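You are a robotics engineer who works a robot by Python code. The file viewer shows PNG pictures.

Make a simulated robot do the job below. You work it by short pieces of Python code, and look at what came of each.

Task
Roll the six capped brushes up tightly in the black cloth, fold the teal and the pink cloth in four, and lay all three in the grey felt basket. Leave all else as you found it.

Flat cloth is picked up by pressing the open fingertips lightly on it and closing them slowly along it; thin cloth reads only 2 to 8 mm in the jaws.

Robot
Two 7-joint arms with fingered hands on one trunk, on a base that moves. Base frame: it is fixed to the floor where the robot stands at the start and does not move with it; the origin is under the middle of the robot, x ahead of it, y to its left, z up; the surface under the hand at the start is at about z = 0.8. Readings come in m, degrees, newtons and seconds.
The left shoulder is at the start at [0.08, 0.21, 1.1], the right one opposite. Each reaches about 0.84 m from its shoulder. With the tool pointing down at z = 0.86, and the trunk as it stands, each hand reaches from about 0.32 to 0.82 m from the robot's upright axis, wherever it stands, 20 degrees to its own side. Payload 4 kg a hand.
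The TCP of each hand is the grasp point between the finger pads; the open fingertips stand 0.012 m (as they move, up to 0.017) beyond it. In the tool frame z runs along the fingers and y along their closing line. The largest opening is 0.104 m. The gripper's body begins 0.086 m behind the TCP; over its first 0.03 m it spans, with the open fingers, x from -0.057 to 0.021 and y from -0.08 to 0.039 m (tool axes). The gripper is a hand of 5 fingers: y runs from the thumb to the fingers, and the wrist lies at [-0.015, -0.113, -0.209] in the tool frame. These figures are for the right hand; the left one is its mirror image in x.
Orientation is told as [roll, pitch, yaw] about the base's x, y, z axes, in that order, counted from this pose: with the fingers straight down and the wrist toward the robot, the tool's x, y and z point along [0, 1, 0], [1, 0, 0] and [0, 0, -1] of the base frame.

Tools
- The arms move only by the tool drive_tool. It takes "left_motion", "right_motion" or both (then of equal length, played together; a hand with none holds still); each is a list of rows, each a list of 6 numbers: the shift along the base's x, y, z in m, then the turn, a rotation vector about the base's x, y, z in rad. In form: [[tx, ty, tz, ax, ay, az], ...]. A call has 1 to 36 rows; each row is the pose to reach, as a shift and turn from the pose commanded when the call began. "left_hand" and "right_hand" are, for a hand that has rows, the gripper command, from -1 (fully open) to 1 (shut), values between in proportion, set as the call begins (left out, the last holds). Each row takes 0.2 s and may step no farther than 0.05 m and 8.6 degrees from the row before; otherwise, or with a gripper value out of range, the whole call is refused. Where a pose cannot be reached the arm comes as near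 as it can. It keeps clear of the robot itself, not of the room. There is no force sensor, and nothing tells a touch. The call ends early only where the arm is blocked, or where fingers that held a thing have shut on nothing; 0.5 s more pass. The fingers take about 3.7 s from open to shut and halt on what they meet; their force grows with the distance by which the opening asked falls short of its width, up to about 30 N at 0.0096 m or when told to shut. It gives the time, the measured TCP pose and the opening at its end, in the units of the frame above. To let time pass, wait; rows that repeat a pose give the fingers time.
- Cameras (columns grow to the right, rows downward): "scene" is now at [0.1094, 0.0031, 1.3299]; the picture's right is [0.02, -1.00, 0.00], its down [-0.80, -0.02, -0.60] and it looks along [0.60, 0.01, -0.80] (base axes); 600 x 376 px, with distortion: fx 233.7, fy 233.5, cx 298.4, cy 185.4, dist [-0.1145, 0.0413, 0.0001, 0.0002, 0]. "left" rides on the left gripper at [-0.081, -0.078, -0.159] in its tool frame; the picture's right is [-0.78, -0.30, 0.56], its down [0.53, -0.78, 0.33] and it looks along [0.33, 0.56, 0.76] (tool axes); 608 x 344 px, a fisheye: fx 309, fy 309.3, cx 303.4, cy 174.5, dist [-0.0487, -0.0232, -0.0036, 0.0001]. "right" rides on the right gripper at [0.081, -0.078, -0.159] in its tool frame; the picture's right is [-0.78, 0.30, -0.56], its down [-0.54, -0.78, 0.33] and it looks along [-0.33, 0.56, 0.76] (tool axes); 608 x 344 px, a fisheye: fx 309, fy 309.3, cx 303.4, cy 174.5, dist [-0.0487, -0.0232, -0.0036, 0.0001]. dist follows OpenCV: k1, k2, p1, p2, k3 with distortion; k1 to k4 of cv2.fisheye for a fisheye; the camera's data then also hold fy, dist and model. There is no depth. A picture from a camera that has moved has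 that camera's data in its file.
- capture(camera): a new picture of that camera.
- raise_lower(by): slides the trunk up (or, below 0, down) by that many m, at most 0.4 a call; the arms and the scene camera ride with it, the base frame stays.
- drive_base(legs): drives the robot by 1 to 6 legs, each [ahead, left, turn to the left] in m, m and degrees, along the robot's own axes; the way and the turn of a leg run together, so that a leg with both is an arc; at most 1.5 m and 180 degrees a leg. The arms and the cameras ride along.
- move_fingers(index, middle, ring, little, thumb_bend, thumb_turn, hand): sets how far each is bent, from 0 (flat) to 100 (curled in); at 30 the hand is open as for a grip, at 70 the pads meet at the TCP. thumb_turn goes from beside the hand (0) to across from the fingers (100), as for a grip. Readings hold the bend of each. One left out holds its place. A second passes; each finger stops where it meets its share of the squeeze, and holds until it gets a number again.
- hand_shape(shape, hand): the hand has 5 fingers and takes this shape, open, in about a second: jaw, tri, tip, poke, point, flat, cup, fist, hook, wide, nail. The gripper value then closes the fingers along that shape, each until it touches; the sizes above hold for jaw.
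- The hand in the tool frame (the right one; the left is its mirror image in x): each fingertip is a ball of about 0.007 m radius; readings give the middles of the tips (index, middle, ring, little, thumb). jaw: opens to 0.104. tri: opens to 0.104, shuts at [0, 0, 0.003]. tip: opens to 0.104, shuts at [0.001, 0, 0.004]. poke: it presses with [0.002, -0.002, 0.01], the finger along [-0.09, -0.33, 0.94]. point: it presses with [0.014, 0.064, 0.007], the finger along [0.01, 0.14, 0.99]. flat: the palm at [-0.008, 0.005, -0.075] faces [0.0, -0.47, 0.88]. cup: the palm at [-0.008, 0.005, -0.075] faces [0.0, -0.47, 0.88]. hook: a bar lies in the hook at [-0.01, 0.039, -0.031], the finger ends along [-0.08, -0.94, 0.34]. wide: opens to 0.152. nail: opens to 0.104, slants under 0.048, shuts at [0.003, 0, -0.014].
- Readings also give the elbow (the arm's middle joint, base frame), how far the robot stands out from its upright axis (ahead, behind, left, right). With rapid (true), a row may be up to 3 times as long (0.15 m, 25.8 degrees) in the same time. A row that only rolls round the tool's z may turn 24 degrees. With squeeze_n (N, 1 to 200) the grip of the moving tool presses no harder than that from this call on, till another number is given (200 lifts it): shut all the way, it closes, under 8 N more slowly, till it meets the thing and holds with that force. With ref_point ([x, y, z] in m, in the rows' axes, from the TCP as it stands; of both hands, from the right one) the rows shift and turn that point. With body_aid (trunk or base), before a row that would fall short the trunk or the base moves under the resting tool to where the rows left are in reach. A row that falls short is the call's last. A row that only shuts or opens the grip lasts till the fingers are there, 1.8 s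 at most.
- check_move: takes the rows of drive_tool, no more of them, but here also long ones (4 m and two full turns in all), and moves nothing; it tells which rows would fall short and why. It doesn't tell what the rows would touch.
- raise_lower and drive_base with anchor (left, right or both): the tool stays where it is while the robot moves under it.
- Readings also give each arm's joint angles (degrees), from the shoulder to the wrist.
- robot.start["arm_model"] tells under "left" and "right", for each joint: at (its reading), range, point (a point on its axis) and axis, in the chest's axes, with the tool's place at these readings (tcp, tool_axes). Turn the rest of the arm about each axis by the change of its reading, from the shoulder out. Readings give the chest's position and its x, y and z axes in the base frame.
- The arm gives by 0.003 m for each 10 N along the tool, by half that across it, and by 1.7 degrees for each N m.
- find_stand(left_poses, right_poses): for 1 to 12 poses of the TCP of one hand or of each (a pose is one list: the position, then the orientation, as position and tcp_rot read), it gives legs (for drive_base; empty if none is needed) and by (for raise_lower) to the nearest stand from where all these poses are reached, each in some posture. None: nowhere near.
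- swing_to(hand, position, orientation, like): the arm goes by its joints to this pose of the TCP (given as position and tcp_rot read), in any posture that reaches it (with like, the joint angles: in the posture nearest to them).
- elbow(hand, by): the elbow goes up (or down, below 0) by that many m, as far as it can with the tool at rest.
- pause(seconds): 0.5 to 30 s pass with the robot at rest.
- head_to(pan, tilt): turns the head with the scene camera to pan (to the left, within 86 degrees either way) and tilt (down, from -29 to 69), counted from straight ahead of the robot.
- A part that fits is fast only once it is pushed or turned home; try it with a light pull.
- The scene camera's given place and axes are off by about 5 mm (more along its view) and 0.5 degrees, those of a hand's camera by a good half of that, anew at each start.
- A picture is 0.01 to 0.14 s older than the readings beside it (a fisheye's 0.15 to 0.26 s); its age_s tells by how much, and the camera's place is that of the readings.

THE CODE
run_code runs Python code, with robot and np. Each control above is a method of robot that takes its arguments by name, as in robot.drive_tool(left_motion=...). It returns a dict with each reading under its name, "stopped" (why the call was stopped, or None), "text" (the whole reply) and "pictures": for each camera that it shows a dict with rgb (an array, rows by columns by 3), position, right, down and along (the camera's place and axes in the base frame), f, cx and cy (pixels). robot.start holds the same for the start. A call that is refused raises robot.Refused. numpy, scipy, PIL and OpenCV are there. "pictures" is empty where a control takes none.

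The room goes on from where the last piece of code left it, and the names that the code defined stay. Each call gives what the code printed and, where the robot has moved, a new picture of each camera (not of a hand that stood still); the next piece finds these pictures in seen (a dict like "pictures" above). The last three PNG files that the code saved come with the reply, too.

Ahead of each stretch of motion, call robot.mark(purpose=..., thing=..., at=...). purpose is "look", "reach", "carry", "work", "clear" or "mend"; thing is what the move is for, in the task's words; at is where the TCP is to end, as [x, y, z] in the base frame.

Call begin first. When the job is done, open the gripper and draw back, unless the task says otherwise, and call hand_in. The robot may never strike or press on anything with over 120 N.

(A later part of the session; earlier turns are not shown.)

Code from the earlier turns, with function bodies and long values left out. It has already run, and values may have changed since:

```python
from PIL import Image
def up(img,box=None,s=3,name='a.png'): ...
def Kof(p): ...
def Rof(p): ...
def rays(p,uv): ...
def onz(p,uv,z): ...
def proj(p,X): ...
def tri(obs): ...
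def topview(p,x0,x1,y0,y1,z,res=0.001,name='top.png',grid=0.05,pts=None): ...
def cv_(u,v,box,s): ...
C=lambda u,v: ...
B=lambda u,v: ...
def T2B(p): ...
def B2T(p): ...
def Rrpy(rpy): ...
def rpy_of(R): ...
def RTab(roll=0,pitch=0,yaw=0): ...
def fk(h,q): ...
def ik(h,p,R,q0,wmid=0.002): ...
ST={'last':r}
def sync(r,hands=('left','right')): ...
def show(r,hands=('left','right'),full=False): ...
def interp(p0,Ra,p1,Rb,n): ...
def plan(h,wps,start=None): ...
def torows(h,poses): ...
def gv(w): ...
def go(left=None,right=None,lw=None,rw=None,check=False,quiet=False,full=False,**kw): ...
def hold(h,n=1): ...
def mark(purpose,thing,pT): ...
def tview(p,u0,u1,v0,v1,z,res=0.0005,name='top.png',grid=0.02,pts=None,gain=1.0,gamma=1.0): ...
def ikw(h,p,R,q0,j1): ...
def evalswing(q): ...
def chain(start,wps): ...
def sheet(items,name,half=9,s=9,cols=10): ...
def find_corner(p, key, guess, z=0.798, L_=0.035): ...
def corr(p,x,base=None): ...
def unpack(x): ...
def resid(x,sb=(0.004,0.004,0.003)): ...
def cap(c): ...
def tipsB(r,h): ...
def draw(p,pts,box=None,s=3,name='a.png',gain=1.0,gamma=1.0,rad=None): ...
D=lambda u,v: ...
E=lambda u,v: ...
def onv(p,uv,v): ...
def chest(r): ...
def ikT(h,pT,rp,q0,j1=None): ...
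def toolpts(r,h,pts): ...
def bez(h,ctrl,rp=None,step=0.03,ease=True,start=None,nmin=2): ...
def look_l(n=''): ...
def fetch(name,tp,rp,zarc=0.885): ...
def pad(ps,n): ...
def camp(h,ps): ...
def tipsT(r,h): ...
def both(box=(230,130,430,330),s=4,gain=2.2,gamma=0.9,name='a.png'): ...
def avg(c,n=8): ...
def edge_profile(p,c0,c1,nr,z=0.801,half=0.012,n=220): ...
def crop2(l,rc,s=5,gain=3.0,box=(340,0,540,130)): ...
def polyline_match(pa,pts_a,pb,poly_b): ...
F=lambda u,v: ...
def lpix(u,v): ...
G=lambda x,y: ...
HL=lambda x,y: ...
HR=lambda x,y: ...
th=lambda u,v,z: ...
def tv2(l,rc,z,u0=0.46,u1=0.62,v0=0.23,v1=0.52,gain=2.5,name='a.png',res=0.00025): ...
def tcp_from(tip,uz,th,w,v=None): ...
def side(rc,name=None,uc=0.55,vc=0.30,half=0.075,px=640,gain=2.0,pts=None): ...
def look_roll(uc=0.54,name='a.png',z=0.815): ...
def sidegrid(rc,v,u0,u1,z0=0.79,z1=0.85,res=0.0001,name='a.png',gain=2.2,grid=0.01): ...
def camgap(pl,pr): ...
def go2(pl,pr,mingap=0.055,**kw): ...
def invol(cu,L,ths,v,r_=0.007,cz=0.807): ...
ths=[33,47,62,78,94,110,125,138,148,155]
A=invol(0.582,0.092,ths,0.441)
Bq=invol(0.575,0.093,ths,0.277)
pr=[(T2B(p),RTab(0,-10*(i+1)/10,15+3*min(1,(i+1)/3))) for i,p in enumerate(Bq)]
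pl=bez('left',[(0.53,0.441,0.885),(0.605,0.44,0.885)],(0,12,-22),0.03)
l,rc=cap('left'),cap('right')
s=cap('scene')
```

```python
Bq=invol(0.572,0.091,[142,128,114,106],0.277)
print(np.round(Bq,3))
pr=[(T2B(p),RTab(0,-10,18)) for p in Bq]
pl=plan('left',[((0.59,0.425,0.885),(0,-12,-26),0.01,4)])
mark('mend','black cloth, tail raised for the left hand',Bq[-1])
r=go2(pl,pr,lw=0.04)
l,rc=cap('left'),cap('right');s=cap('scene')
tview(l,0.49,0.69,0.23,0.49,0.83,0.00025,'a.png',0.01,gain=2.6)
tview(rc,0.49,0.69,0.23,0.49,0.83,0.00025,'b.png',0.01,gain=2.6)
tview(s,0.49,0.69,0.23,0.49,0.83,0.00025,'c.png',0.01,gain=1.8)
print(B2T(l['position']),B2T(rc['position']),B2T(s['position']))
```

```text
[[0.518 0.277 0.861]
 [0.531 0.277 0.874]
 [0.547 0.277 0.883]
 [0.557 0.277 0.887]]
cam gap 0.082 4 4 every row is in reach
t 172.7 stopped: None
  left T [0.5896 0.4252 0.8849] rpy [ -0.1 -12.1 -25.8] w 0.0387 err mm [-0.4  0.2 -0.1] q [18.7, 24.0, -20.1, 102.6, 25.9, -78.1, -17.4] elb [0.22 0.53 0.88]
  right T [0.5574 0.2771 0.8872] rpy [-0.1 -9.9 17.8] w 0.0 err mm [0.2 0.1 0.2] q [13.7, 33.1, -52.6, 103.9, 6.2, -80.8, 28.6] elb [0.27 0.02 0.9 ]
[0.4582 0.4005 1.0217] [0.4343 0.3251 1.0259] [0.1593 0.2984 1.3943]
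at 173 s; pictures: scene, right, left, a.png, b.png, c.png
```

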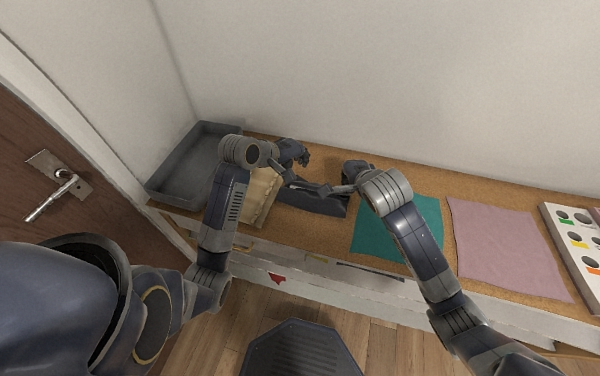

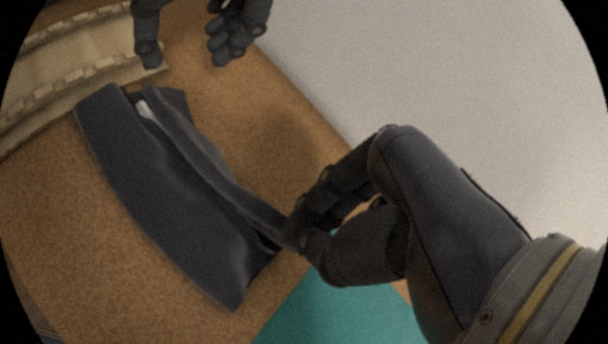

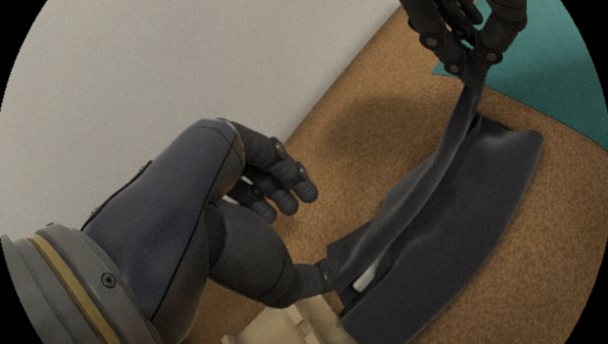

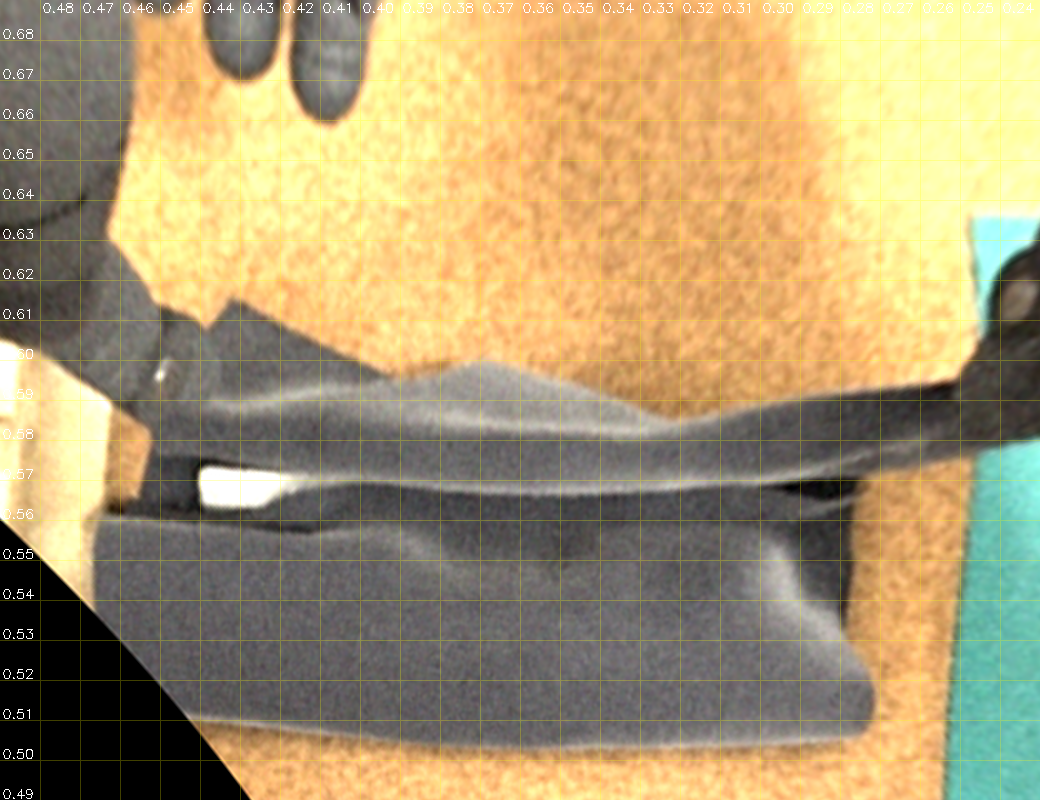

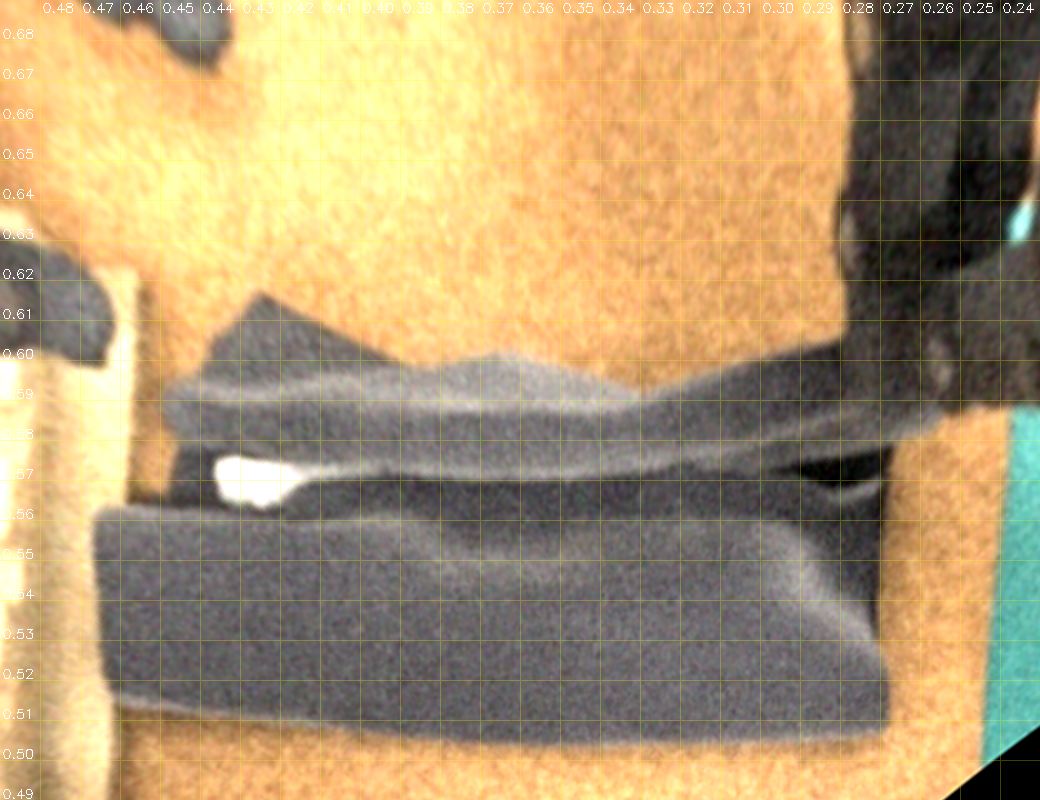

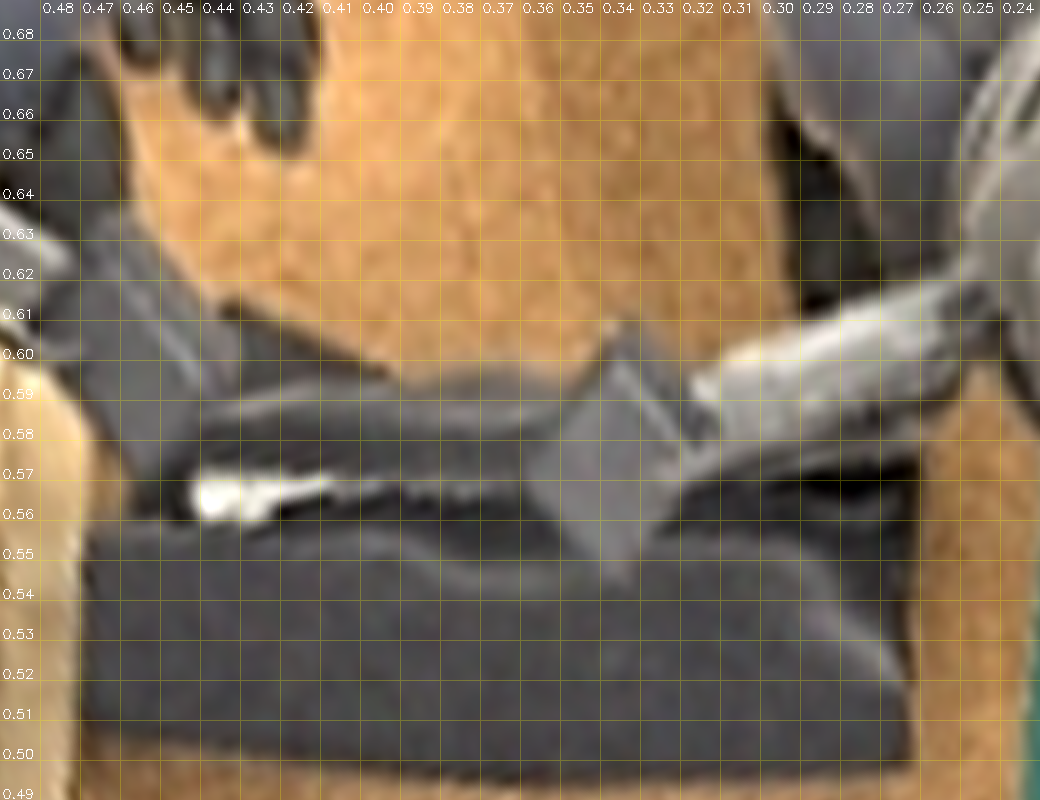

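```python
mark('mend','black cloth, regrip the tail ridge',(0.593,0.415,0.827))
pl=bez('left',[(0.592,0.416,0.86),(0.592,0.415,0.8268)],(0,0,-21),0.02)
print(camgap(pl,hold('right',1)))
r=go(left=pl,lw=0.031,full=True)
l,rc=cap('left'),cap('right')
a=draw(l,None,(250,130,480,330),4,None,2.4,0.9);b=draw(rc,None,(80,30,310,230),4,None,2.4,0.9)
Image.fromarray(np.hstack([a,b])).save('a.png')
```

```text
0.07556981278146796
t 173.9 stopped: None
  left T [0.5917 0.4148 0.8268] rpy [  0.1   0.2 -21.1] w 0.0306 err mm [-0.3 -0.2  0. ] q [13.6, 26.6, -22.8, 92.6, 16.9, -80.4, -8.6] elb [0.24 0.53 0.88]
    tips [[-0.0065, 0.0234, 0.0039], [0.0115, 0.0229, 0.004], [0.0277, 0.0234, -0.0002], [0.0426, 0.0257, -0.0125], [0.0002, -0.023, 0.0028]] [58.0, 58.0, 58.0, 57.0, 59.0, 100.0]
at 174 s; pictures: scene, left, a.png
```

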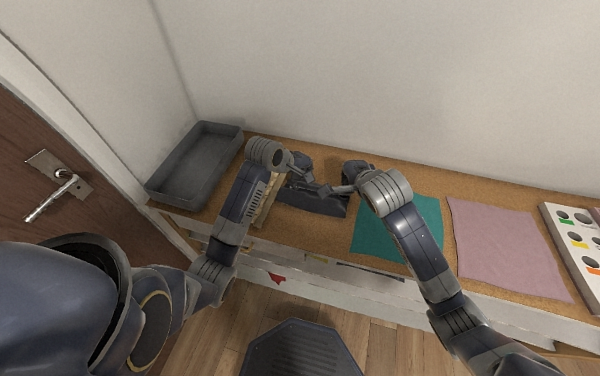

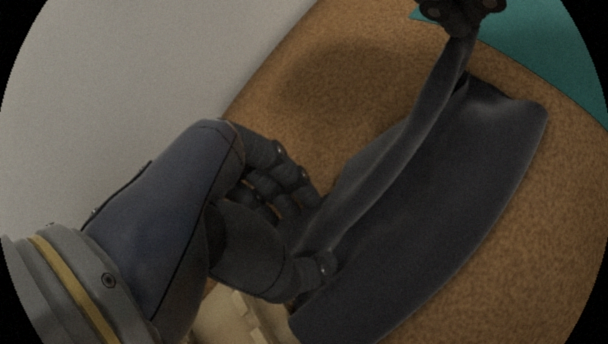

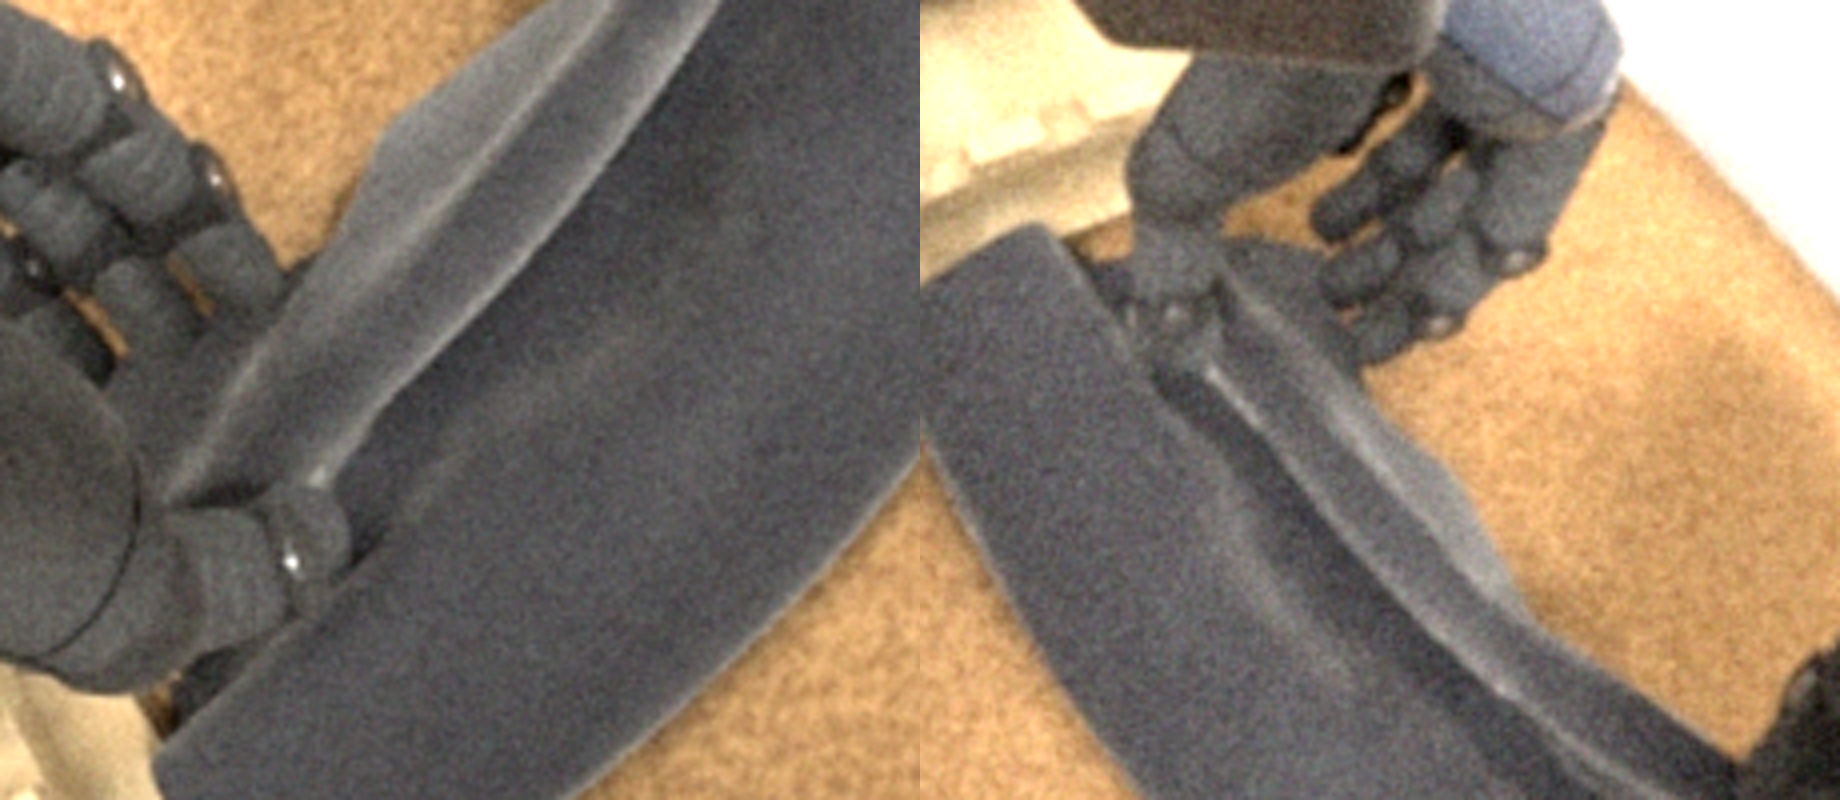

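```python
tp=tipsB(ST['last'],'left');print(B2T(tp))
a=draw(l,tp,(240,150,400,310),6,None,3.2,1.0,rad=0.007);b=draw(rc,tp,(110,50,250,190),6*160/140,None,3.2,1.0,rad=0.007)
h_=min(a.shape[0],b.shape[0]);Image.fromarray(np.hstack([a[:h_],b[:h_]])).save('a.png')
```

```text
[[0.6111 0.4003 0.8228]
 [0.6172 0.4173 0.8227]
 [0.6235 0.4322 0.827 ]
 [0.631  0.4453 0.8393]
 [0.5703 0.4233 0.8241]]
at 174 s; pictures: a.png
```

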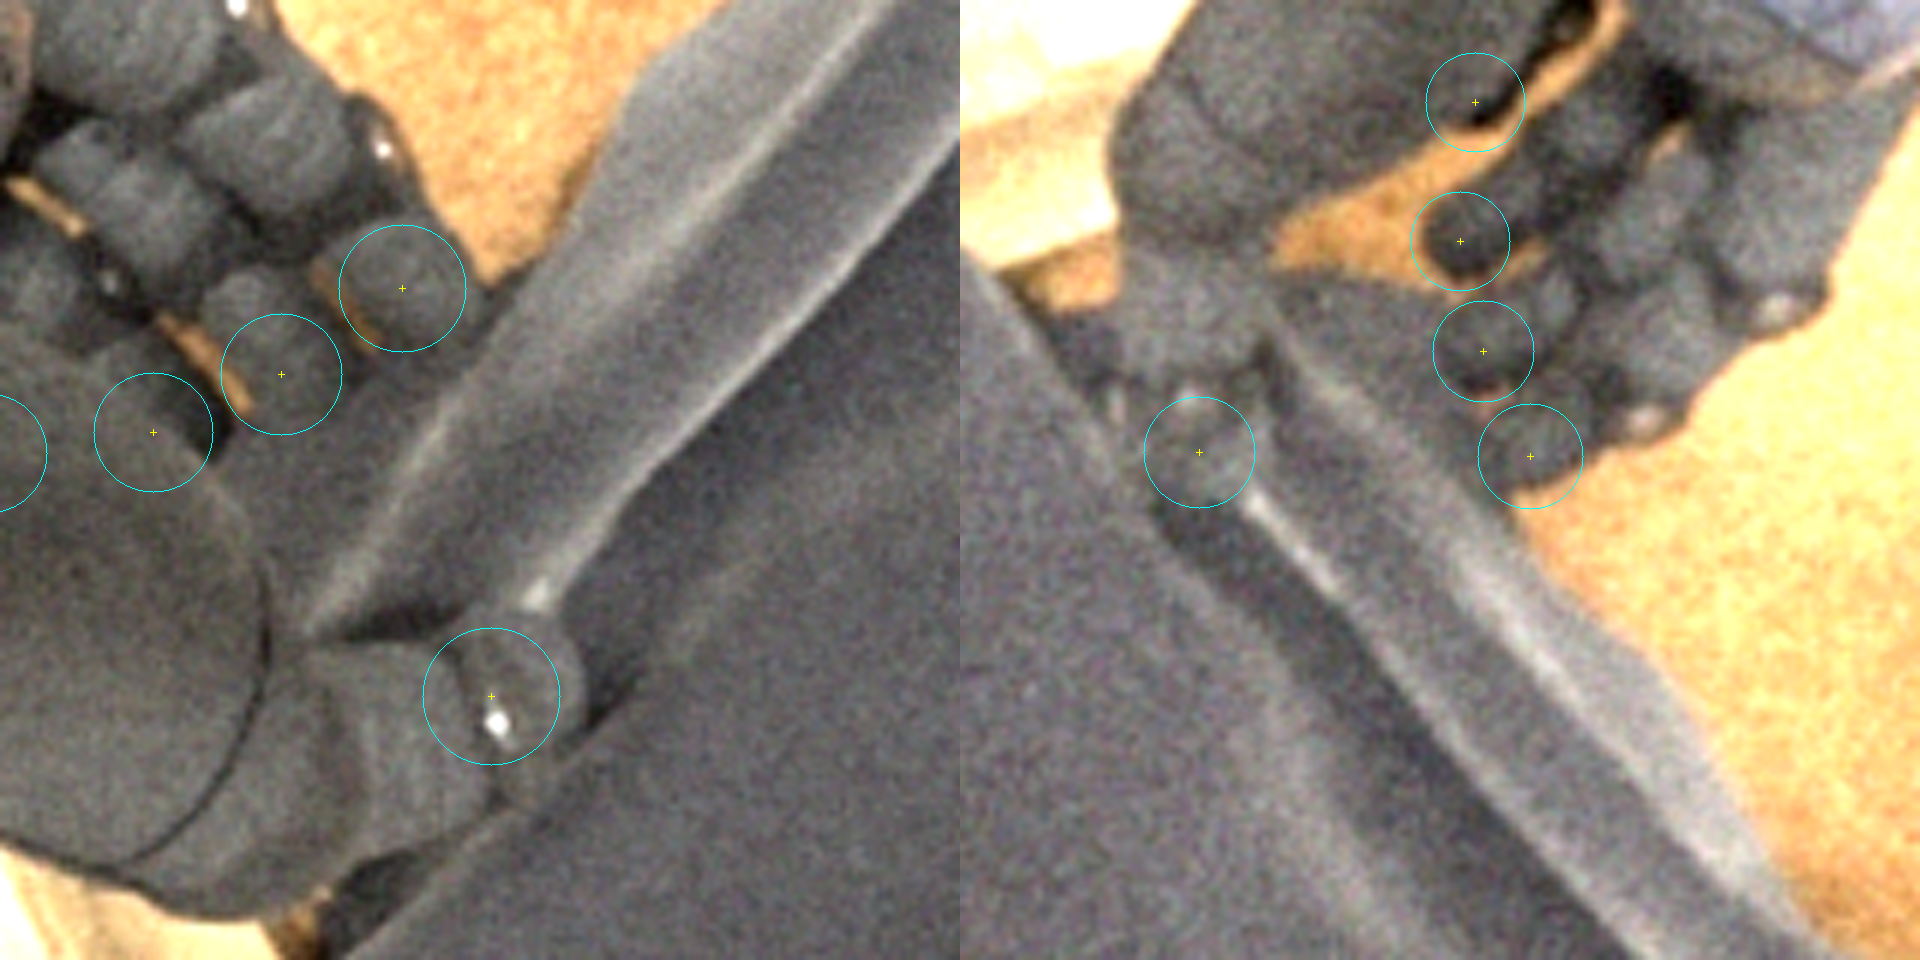

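```python
r=go(left=hold('left',1),lw=0.0,full=True,squeeze_n=20)
l,rc=cap('left'),cap('right')
a=draw(l,None,(250,130,480,330),4,None,2.6,0.9);b=draw(rc,None,(80,30,310,230),4,None,2.6,0.9)
Image.fromarray(np.hstack([a,b])).save('a.png')
pl=plan('left',[((0.586,0.416,0.852),(0,-3,-24),0.013)])
print(camgap(pl,hold('right',1)))
r=go(left=pl,full=True)
l,rc=cap('left'),cap('right')
a=draw(l,None,(250,130,480,330),4,None,2.6,0.9);b=draw(rc,None,(80,30,310,230),4,None,2.6,0.9)
Image.fromarray(np.hstack([a,b])).save('b.png')
```

```text
t 176.2 stopped: None
  left T [0.5916 0.415  0.8273] rpy [  0.1   0.1 -21.1] w 0.0 err mm [-0.4  0.   0.5] q [13.7, 26.6, -22.8, 92.7, 16.9, -80.4, -8.7] elb [0.24 0.53 0.88]
    tips [[-0.0029, 0.0076, 0.0056], [0.0127, -0.0014, 0.004], [0.028, -0.0001, -0.0003], [0.0432, 0.0026, -0.0128], [0.0004, 0.0009, 0.0027]] [65.0, 72.0, 72.0, 72.0, 32.0, 100.0]
0.0729172724134795
t 178.4 stopped: None
  left T [0.5865 0.4161 0.8522] rpy [ -0.   -2.8 -23.8] w 0.0 err mm [0.5 0.1 0.2] q [16.5, 27.0, -24.0, 97.0, 20.5, -82.1, -10.9] elb [0.24 0.53 0.88]
    tips [[-0.0078, 0.0034, 0.0039], [0.0108, -0.0041, 0.0007], [0.0281, 0.003, 0.0008], [0.0422, 0.0037, -0.0122], [0.0014, 0.0091, -0.0018]] [70.0, 74.0, 71.0, 72.0, 72.0, 100.0]
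at 179 s; pictures: scene, left, a.png, b.png
```

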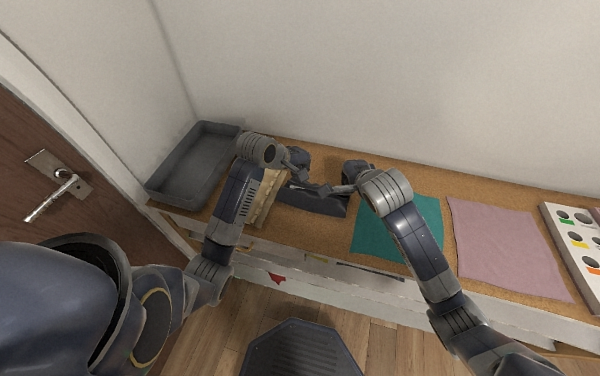

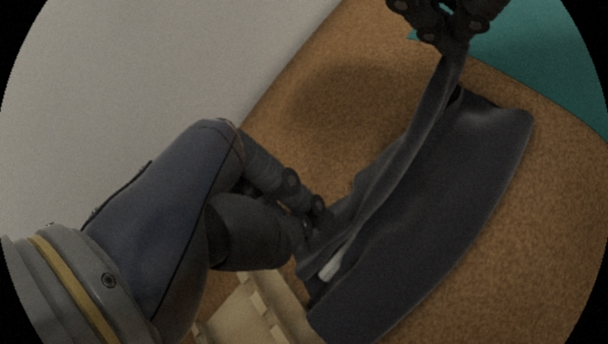

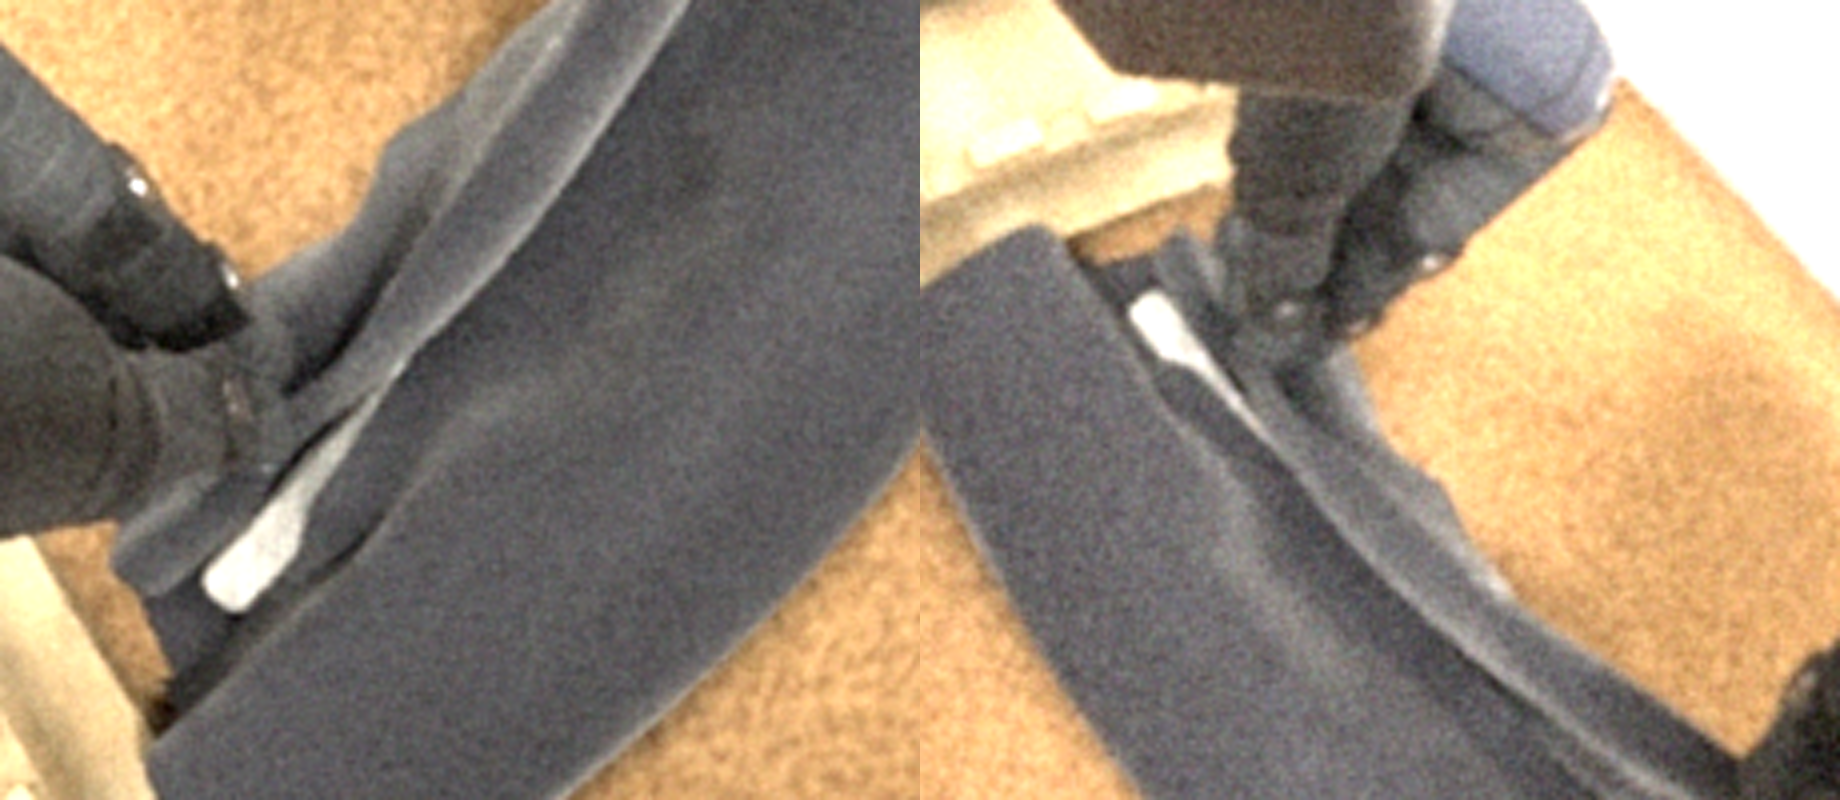

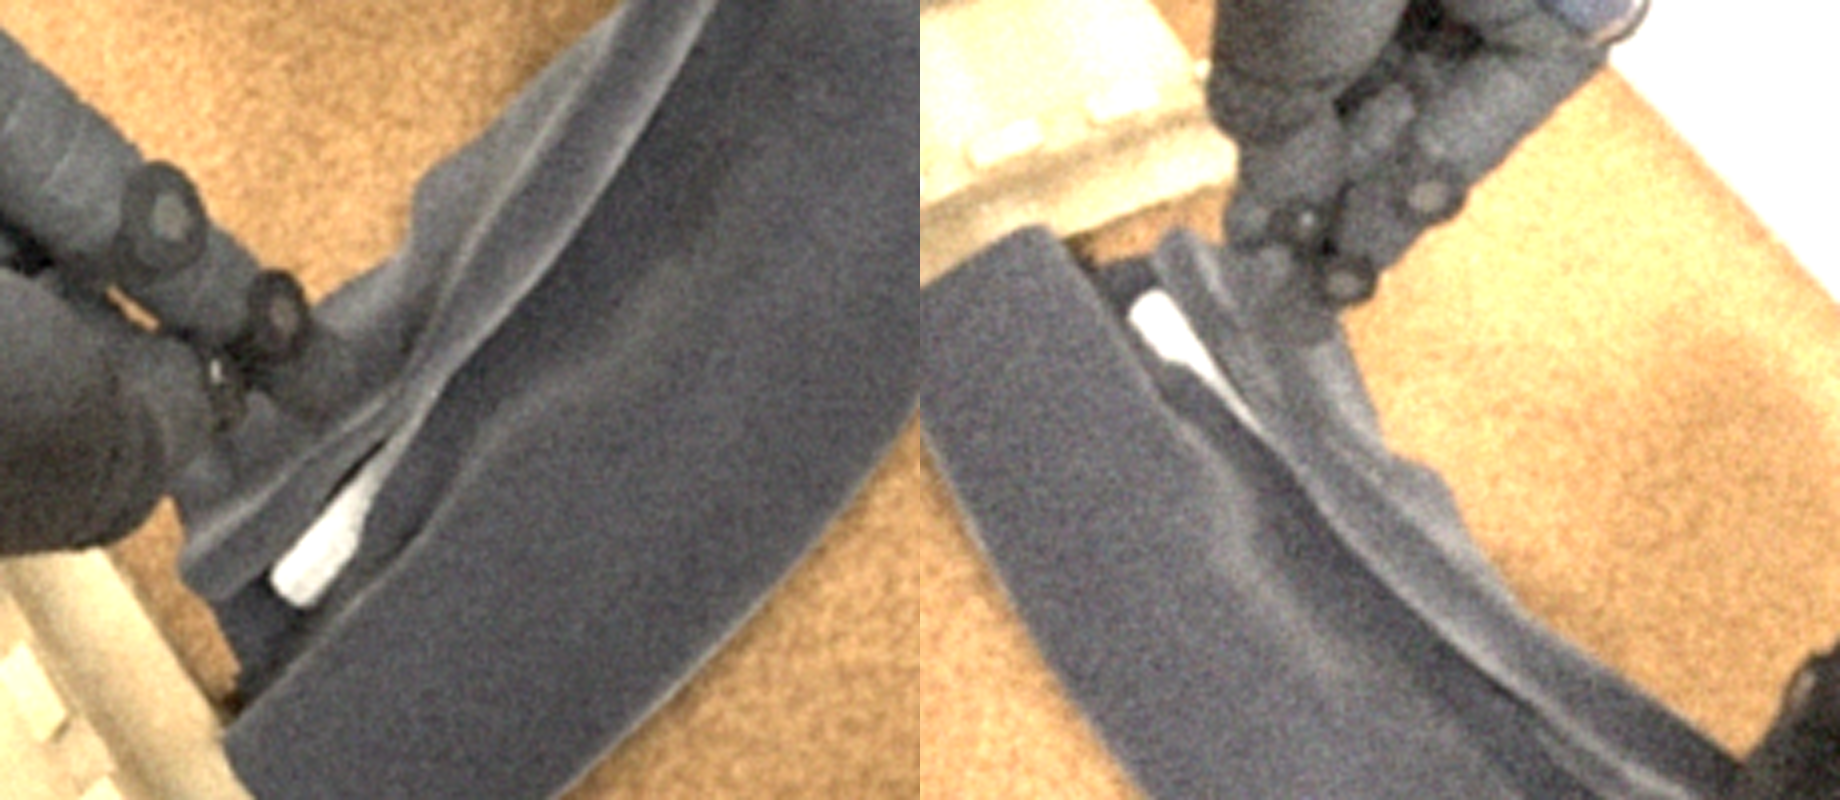

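```python
print([(j['range']) for j in robot.start['arm_model']['left']['joints']] if 'joints' in robot.start['arm_model']['left'] else robot.start['arm_model']['left'])
mark('mend','black cloth, far-left corner',(0.615,0.42,0.85))
pl=bez('left',[(0.60,0.418,0.862),(0.618,0.42,0.852)],(0,0,-68),0.02)
print(camgap(pl,hold('right',1)));go(left=pl,check=True)
r=go(left=pl,lw=0.05,full=True)
l,rc=cap('left'),cap('right');s=cap('scene')
tview(l,0.53,0.69,0.28,0.49,0.805,0.0002,'a.png',0.01,gain=2.6)
tview(rc,0.53,0.69,0.28,0.49,0.805,0.0002,'b.png',0.01,gain=2.6)
print(B2T(l['position']),B2T(rc['position']),B2T(s['position']))
```

```text
{'at': [-88.02, -66.57, 140.78, 132.34, 84.35, -110.23, 23.81], 'range': [[-107.0, 107.0], [-66.0, 124.0], [-147.0, 147.0], [2.0, 147.0], [-164.0, 164.0], [-115.0, 115.0], [-172.0, 172.0]], 'point': [[0.0774, 0.2086, 0.0705], [0.0775, 0.2087, 0.0005], [0.0748, 0.2913, -0.0352], [0.0559, 0.4774, -0.1327], [0.094, 0.4234, -0.0603], [0.1916, 0.3469, 0.1017], [0.2339, 0.3472, 0.0459]], 'axis': [[-0.0022, -0.0012, 1.0], [-0.9994, -0.0345, -0.0023], [0.0307, -0.9175, 0.3966], [0.7843, -0.2239, -0.5786], [-0.4787, 0.3749, -0.7939], [-0.3156, -0.9173, -0.2429], [-0.6033, -0.0036, 0.7975]], 'slides': [False, False, False, False, False, False, False], 'tcp': [0.3056, 0.3325, -0.1073], 'tool_axes': [[-0.007, 1.0, -0.0008], [1.0, 0.007, 0.0018], [0.0018, -0.0008, -1.0]]}
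0.07867920571759858
7 rows every row is in reach
left fingertips at the last pose, as now bent (base frame): [[0.658, 0.336, 0.848], [0.674, 0.348, 0.853], [0.693, 0.344, 0.851], [0.707, 0.346, 0.865], [0.667, 0.332, 0.855]]
t 180.5 stopped: None
  left T [0.6187 0.4195 0.8525] rpy [  0.1  -0.3 -67.9] w 0.0497 err mm [ 0.7 -0.5  0.5] q [18.0, 46.0, -23.6, 68.3, 50.5, -91.2, -56.5] elb [0.31 0.56 0.94]
    tips [[-0.0063, 0.0327, 0.004], [0.011, 0.0321, 0.0037], [0.0283, 0.0317, -0.0003], [0.0427, 0.0344, -0.0119], [0.0011, -0.0332, 0.0028]] [51.0, 51.0, 51.0, 51.0, 51.0, 100.0]
[0.5156 0.4615 1.008 ] [0.4341 0.3251 1.0258] [0.1603 0.2985 1.3936]
at 180 s; pictures: scene, left, a.png, b.png
```

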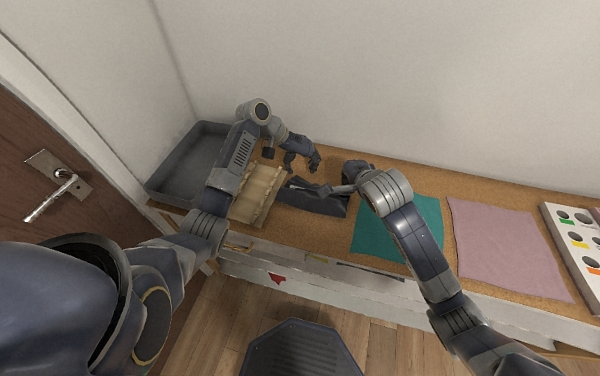

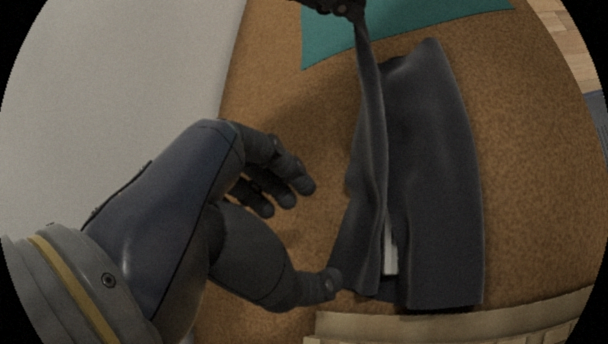

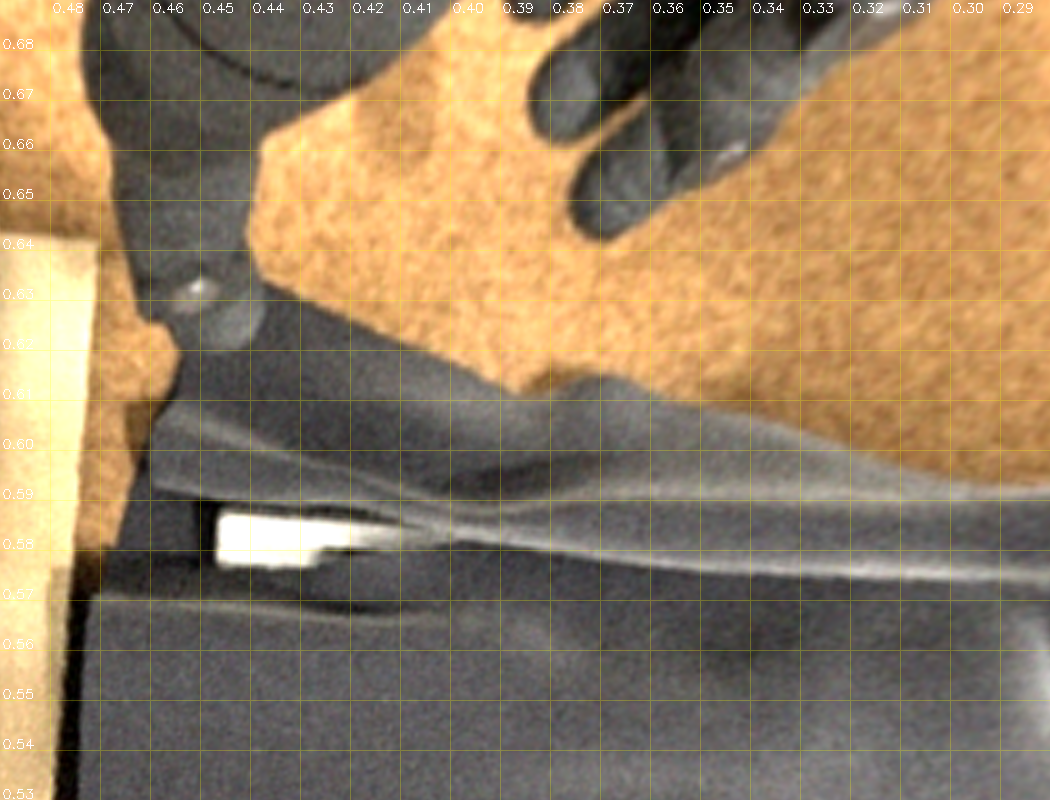

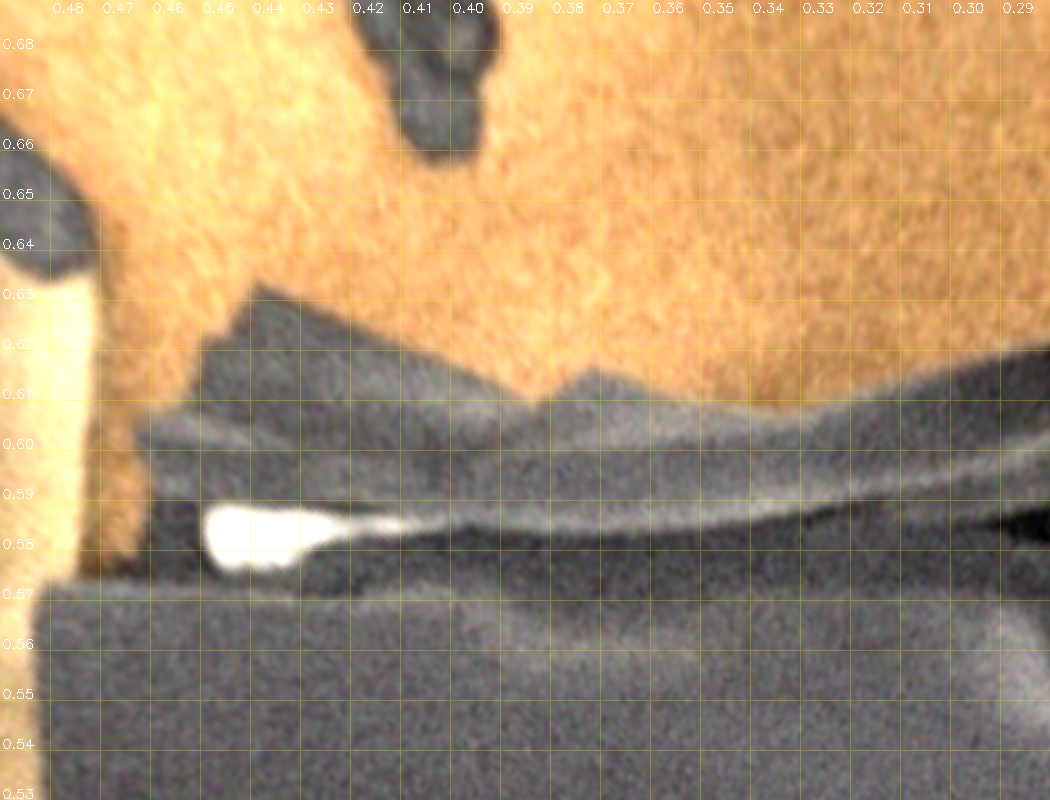

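```python
mark('mend','black cloth, far edge',(0.6145,0.4165,0.811))
pl=bez('left',[(0.6145,0.4165,0.84),(0.6145,0.4165,0.8205)],(0,0,-104),0.02)
pl+=plan('left',[((0.6145,0.4165,0.8112),None,0.005)],start=pl[-1])
go(left=pl,check=True)
r=go(left=pl,lw=0.047,full=True)
l,rc=cap('left'),cap('right');tp=tipsB(r,'left');print(B2T(tp))
a=draw(l,None,(250,110,480,340),4,None,2.6,0.9);b=draw(rc,None,(80,30,310,260),4,None,2.6,0.9)
Image.fromarray(np.hstack([a,b])).save('a.png')
```

```text
8 rows every row is in reach
left fingertips at the last pose, as now bent (base frame): [[0.644, 0.31, 0.807], [0.66, 0.303, 0.807], [0.676, 0.297, 0.811], [0.689, 0.29, 0.823], [0.674, 0.368, 0.808]]
t 182.6 stopped: None
  left T [0.6147 0.4164 0.8116] rpy [   0.1   -0.3 -103.8] w 0.0473 err mm [ 0.2 -0.1  0.4] q [12.8, 56.9, -27.1, 40.9, 59.7, -99.1, -95.2] elb [0.36 0.55 0.98]
    tips [[-0.0055, 0.0305, 0.0048], [0.0105, 0.0312, 0.0039], [0.0283, 0.0317, -0.0003], [0.0435, 0.0332, -0.0119], [0.0004, -0.0316, 0.0033]] [51.0, 52.0, 51.0, 52.0, 52.0, 100.0]
[[0.6021 0.388  0.807 ]
 [0.6175 0.3836 0.8079]
 [0.6347 0.3788 0.8121]
 [0.6491 0.3738 0.8237]
 [0.6227 0.447  0.8081]]
at 183 s; pictures: scene, left, a.png
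```

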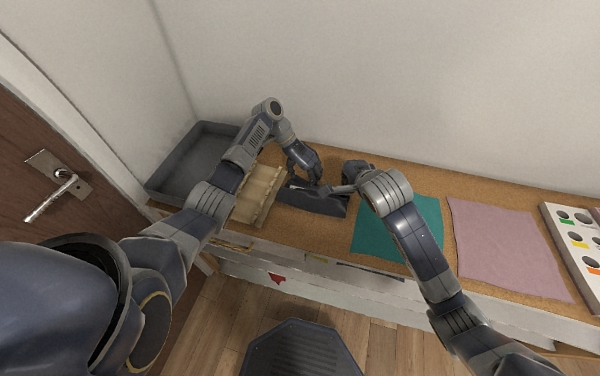

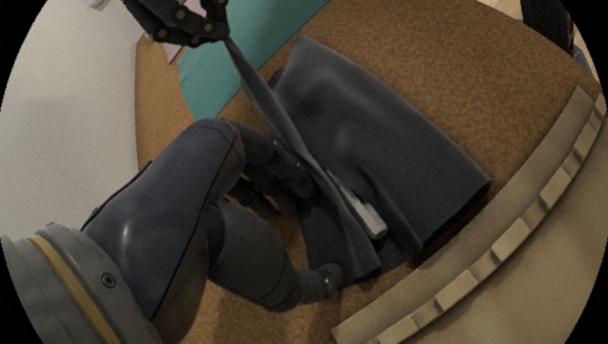

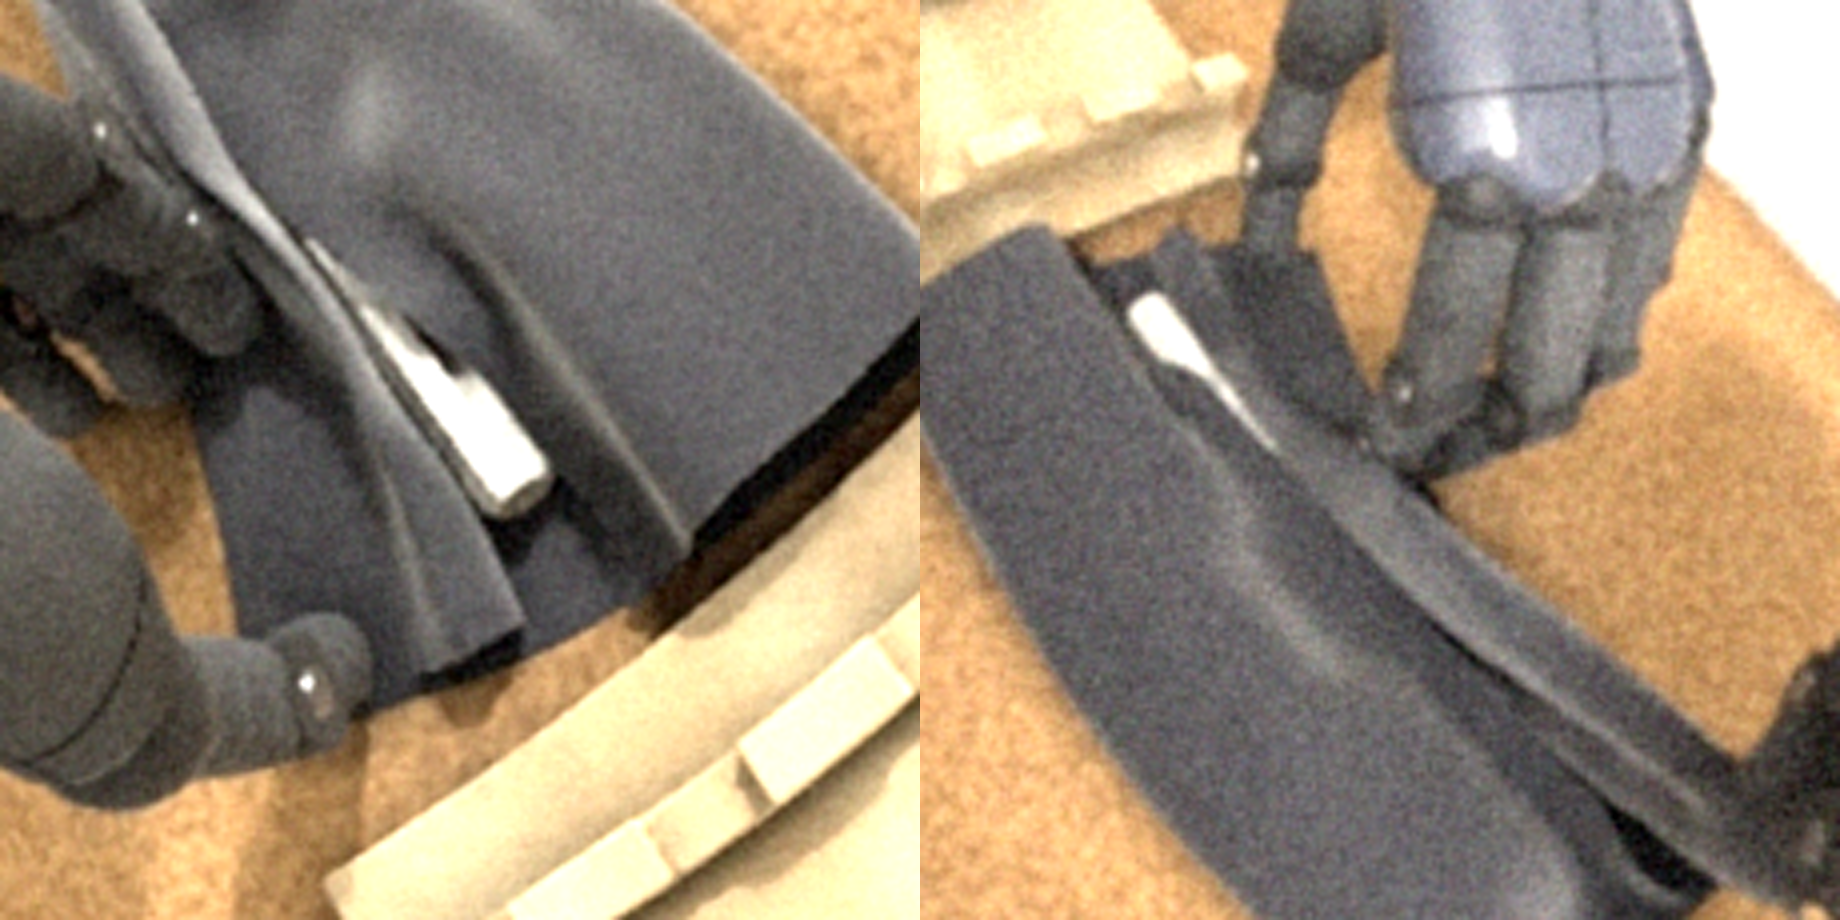

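```python
mark('mend','black cloth, tail drawn flat',(0.657,0.4145,0.809))
pl=plan('left',[((0.615,0.4165,0.8098),None,0.01),((0.657,0.4145,0.8090),(0,0,-88),0.008)])
Bq=invol(0.572,0.091,[95,80,66,53,42,33,27],0.279)
pr=[(T2B(p),RTab(0,-10+10*(i+1)/7,18)) for i,p in enumerate(Bq)]
print(np.round(Bq,3))
r=go2(pl,pr,full=True)
l,rc=cap('left'),cap('right');tp=tipsB(r,'left');print(B2T(tp))
tview(l,0.49,0.71,0.25,0.49,0.805,0.00025,'a.png',0.01,gain=2.6)
tview(rc,0.49,0.71,0.25,0.49,0.805,0.00025,'b.png',0.01,gain=2.6)
```

```text
[[0.572 0.279 0.89 ]
 [0.593 0.279 0.889]
 [0.612 0.279 0.883]
 [0.628 0.279 0.873]
 [0.64  0.279 0.862]
 [0.649 0.279 0.851]
 [0.653 0.279 0.844]]
cam gap 0.163 7 7 every row is in reach
t 184.5 stopped: None
  left T [0.6569 0.4146 0.8104] rpy [ -0.4  -0.1 -87.8] w 0.0469 err mm [-0.1  0.1  1.4] q [11.0, 59.7, -24.3, 34.6, 57.8, -89.0, -85.4] elb [0.37 0.55 0.99]
    tips [[-0.0056, 0.0307, 0.0035], [0.0105, 0.0312, 0.0039], [0.0283, 0.0317, -0.0003], [0.0435, 0.0332, -0.0119], [0.0004, -0.0331, 0.0025]] [52.0, 52.0, 51.0, 52.0, 52.0, 100.0]
  right T [0.6532 0.2788 0.8433] rpy [-0.  -0.1 17.9] w 0.0 err mm [-0.2 -0.2 -0.3] q [4.9, 48.1, -45.0, 72.2, 19.4, -72.6, 22.5] elb [0.34 0.04 0.95]
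    tips [[0.0053, 0.0065, 0.0028], [-0.012, 0.0058, 0.0042], [-0.0277, 0.0013, 0.0012], [-0.0421, 0.0029, -0.0125], [-0.0022, 0.0014, -0.0006]] [71.0, 70.0, 71.0, 72.0, 74.0, 100.0]
[[0.6525 0.3837 0.807 ]
 [0.6686 0.3838 0.8065]
 [0.6864 0.384  0.8106]
 [0.7017 0.3831 0.8221]
 [0.656  0.4477 0.8078]]
at 184 s; pictures: scene, right, left, a.png, b.png
```

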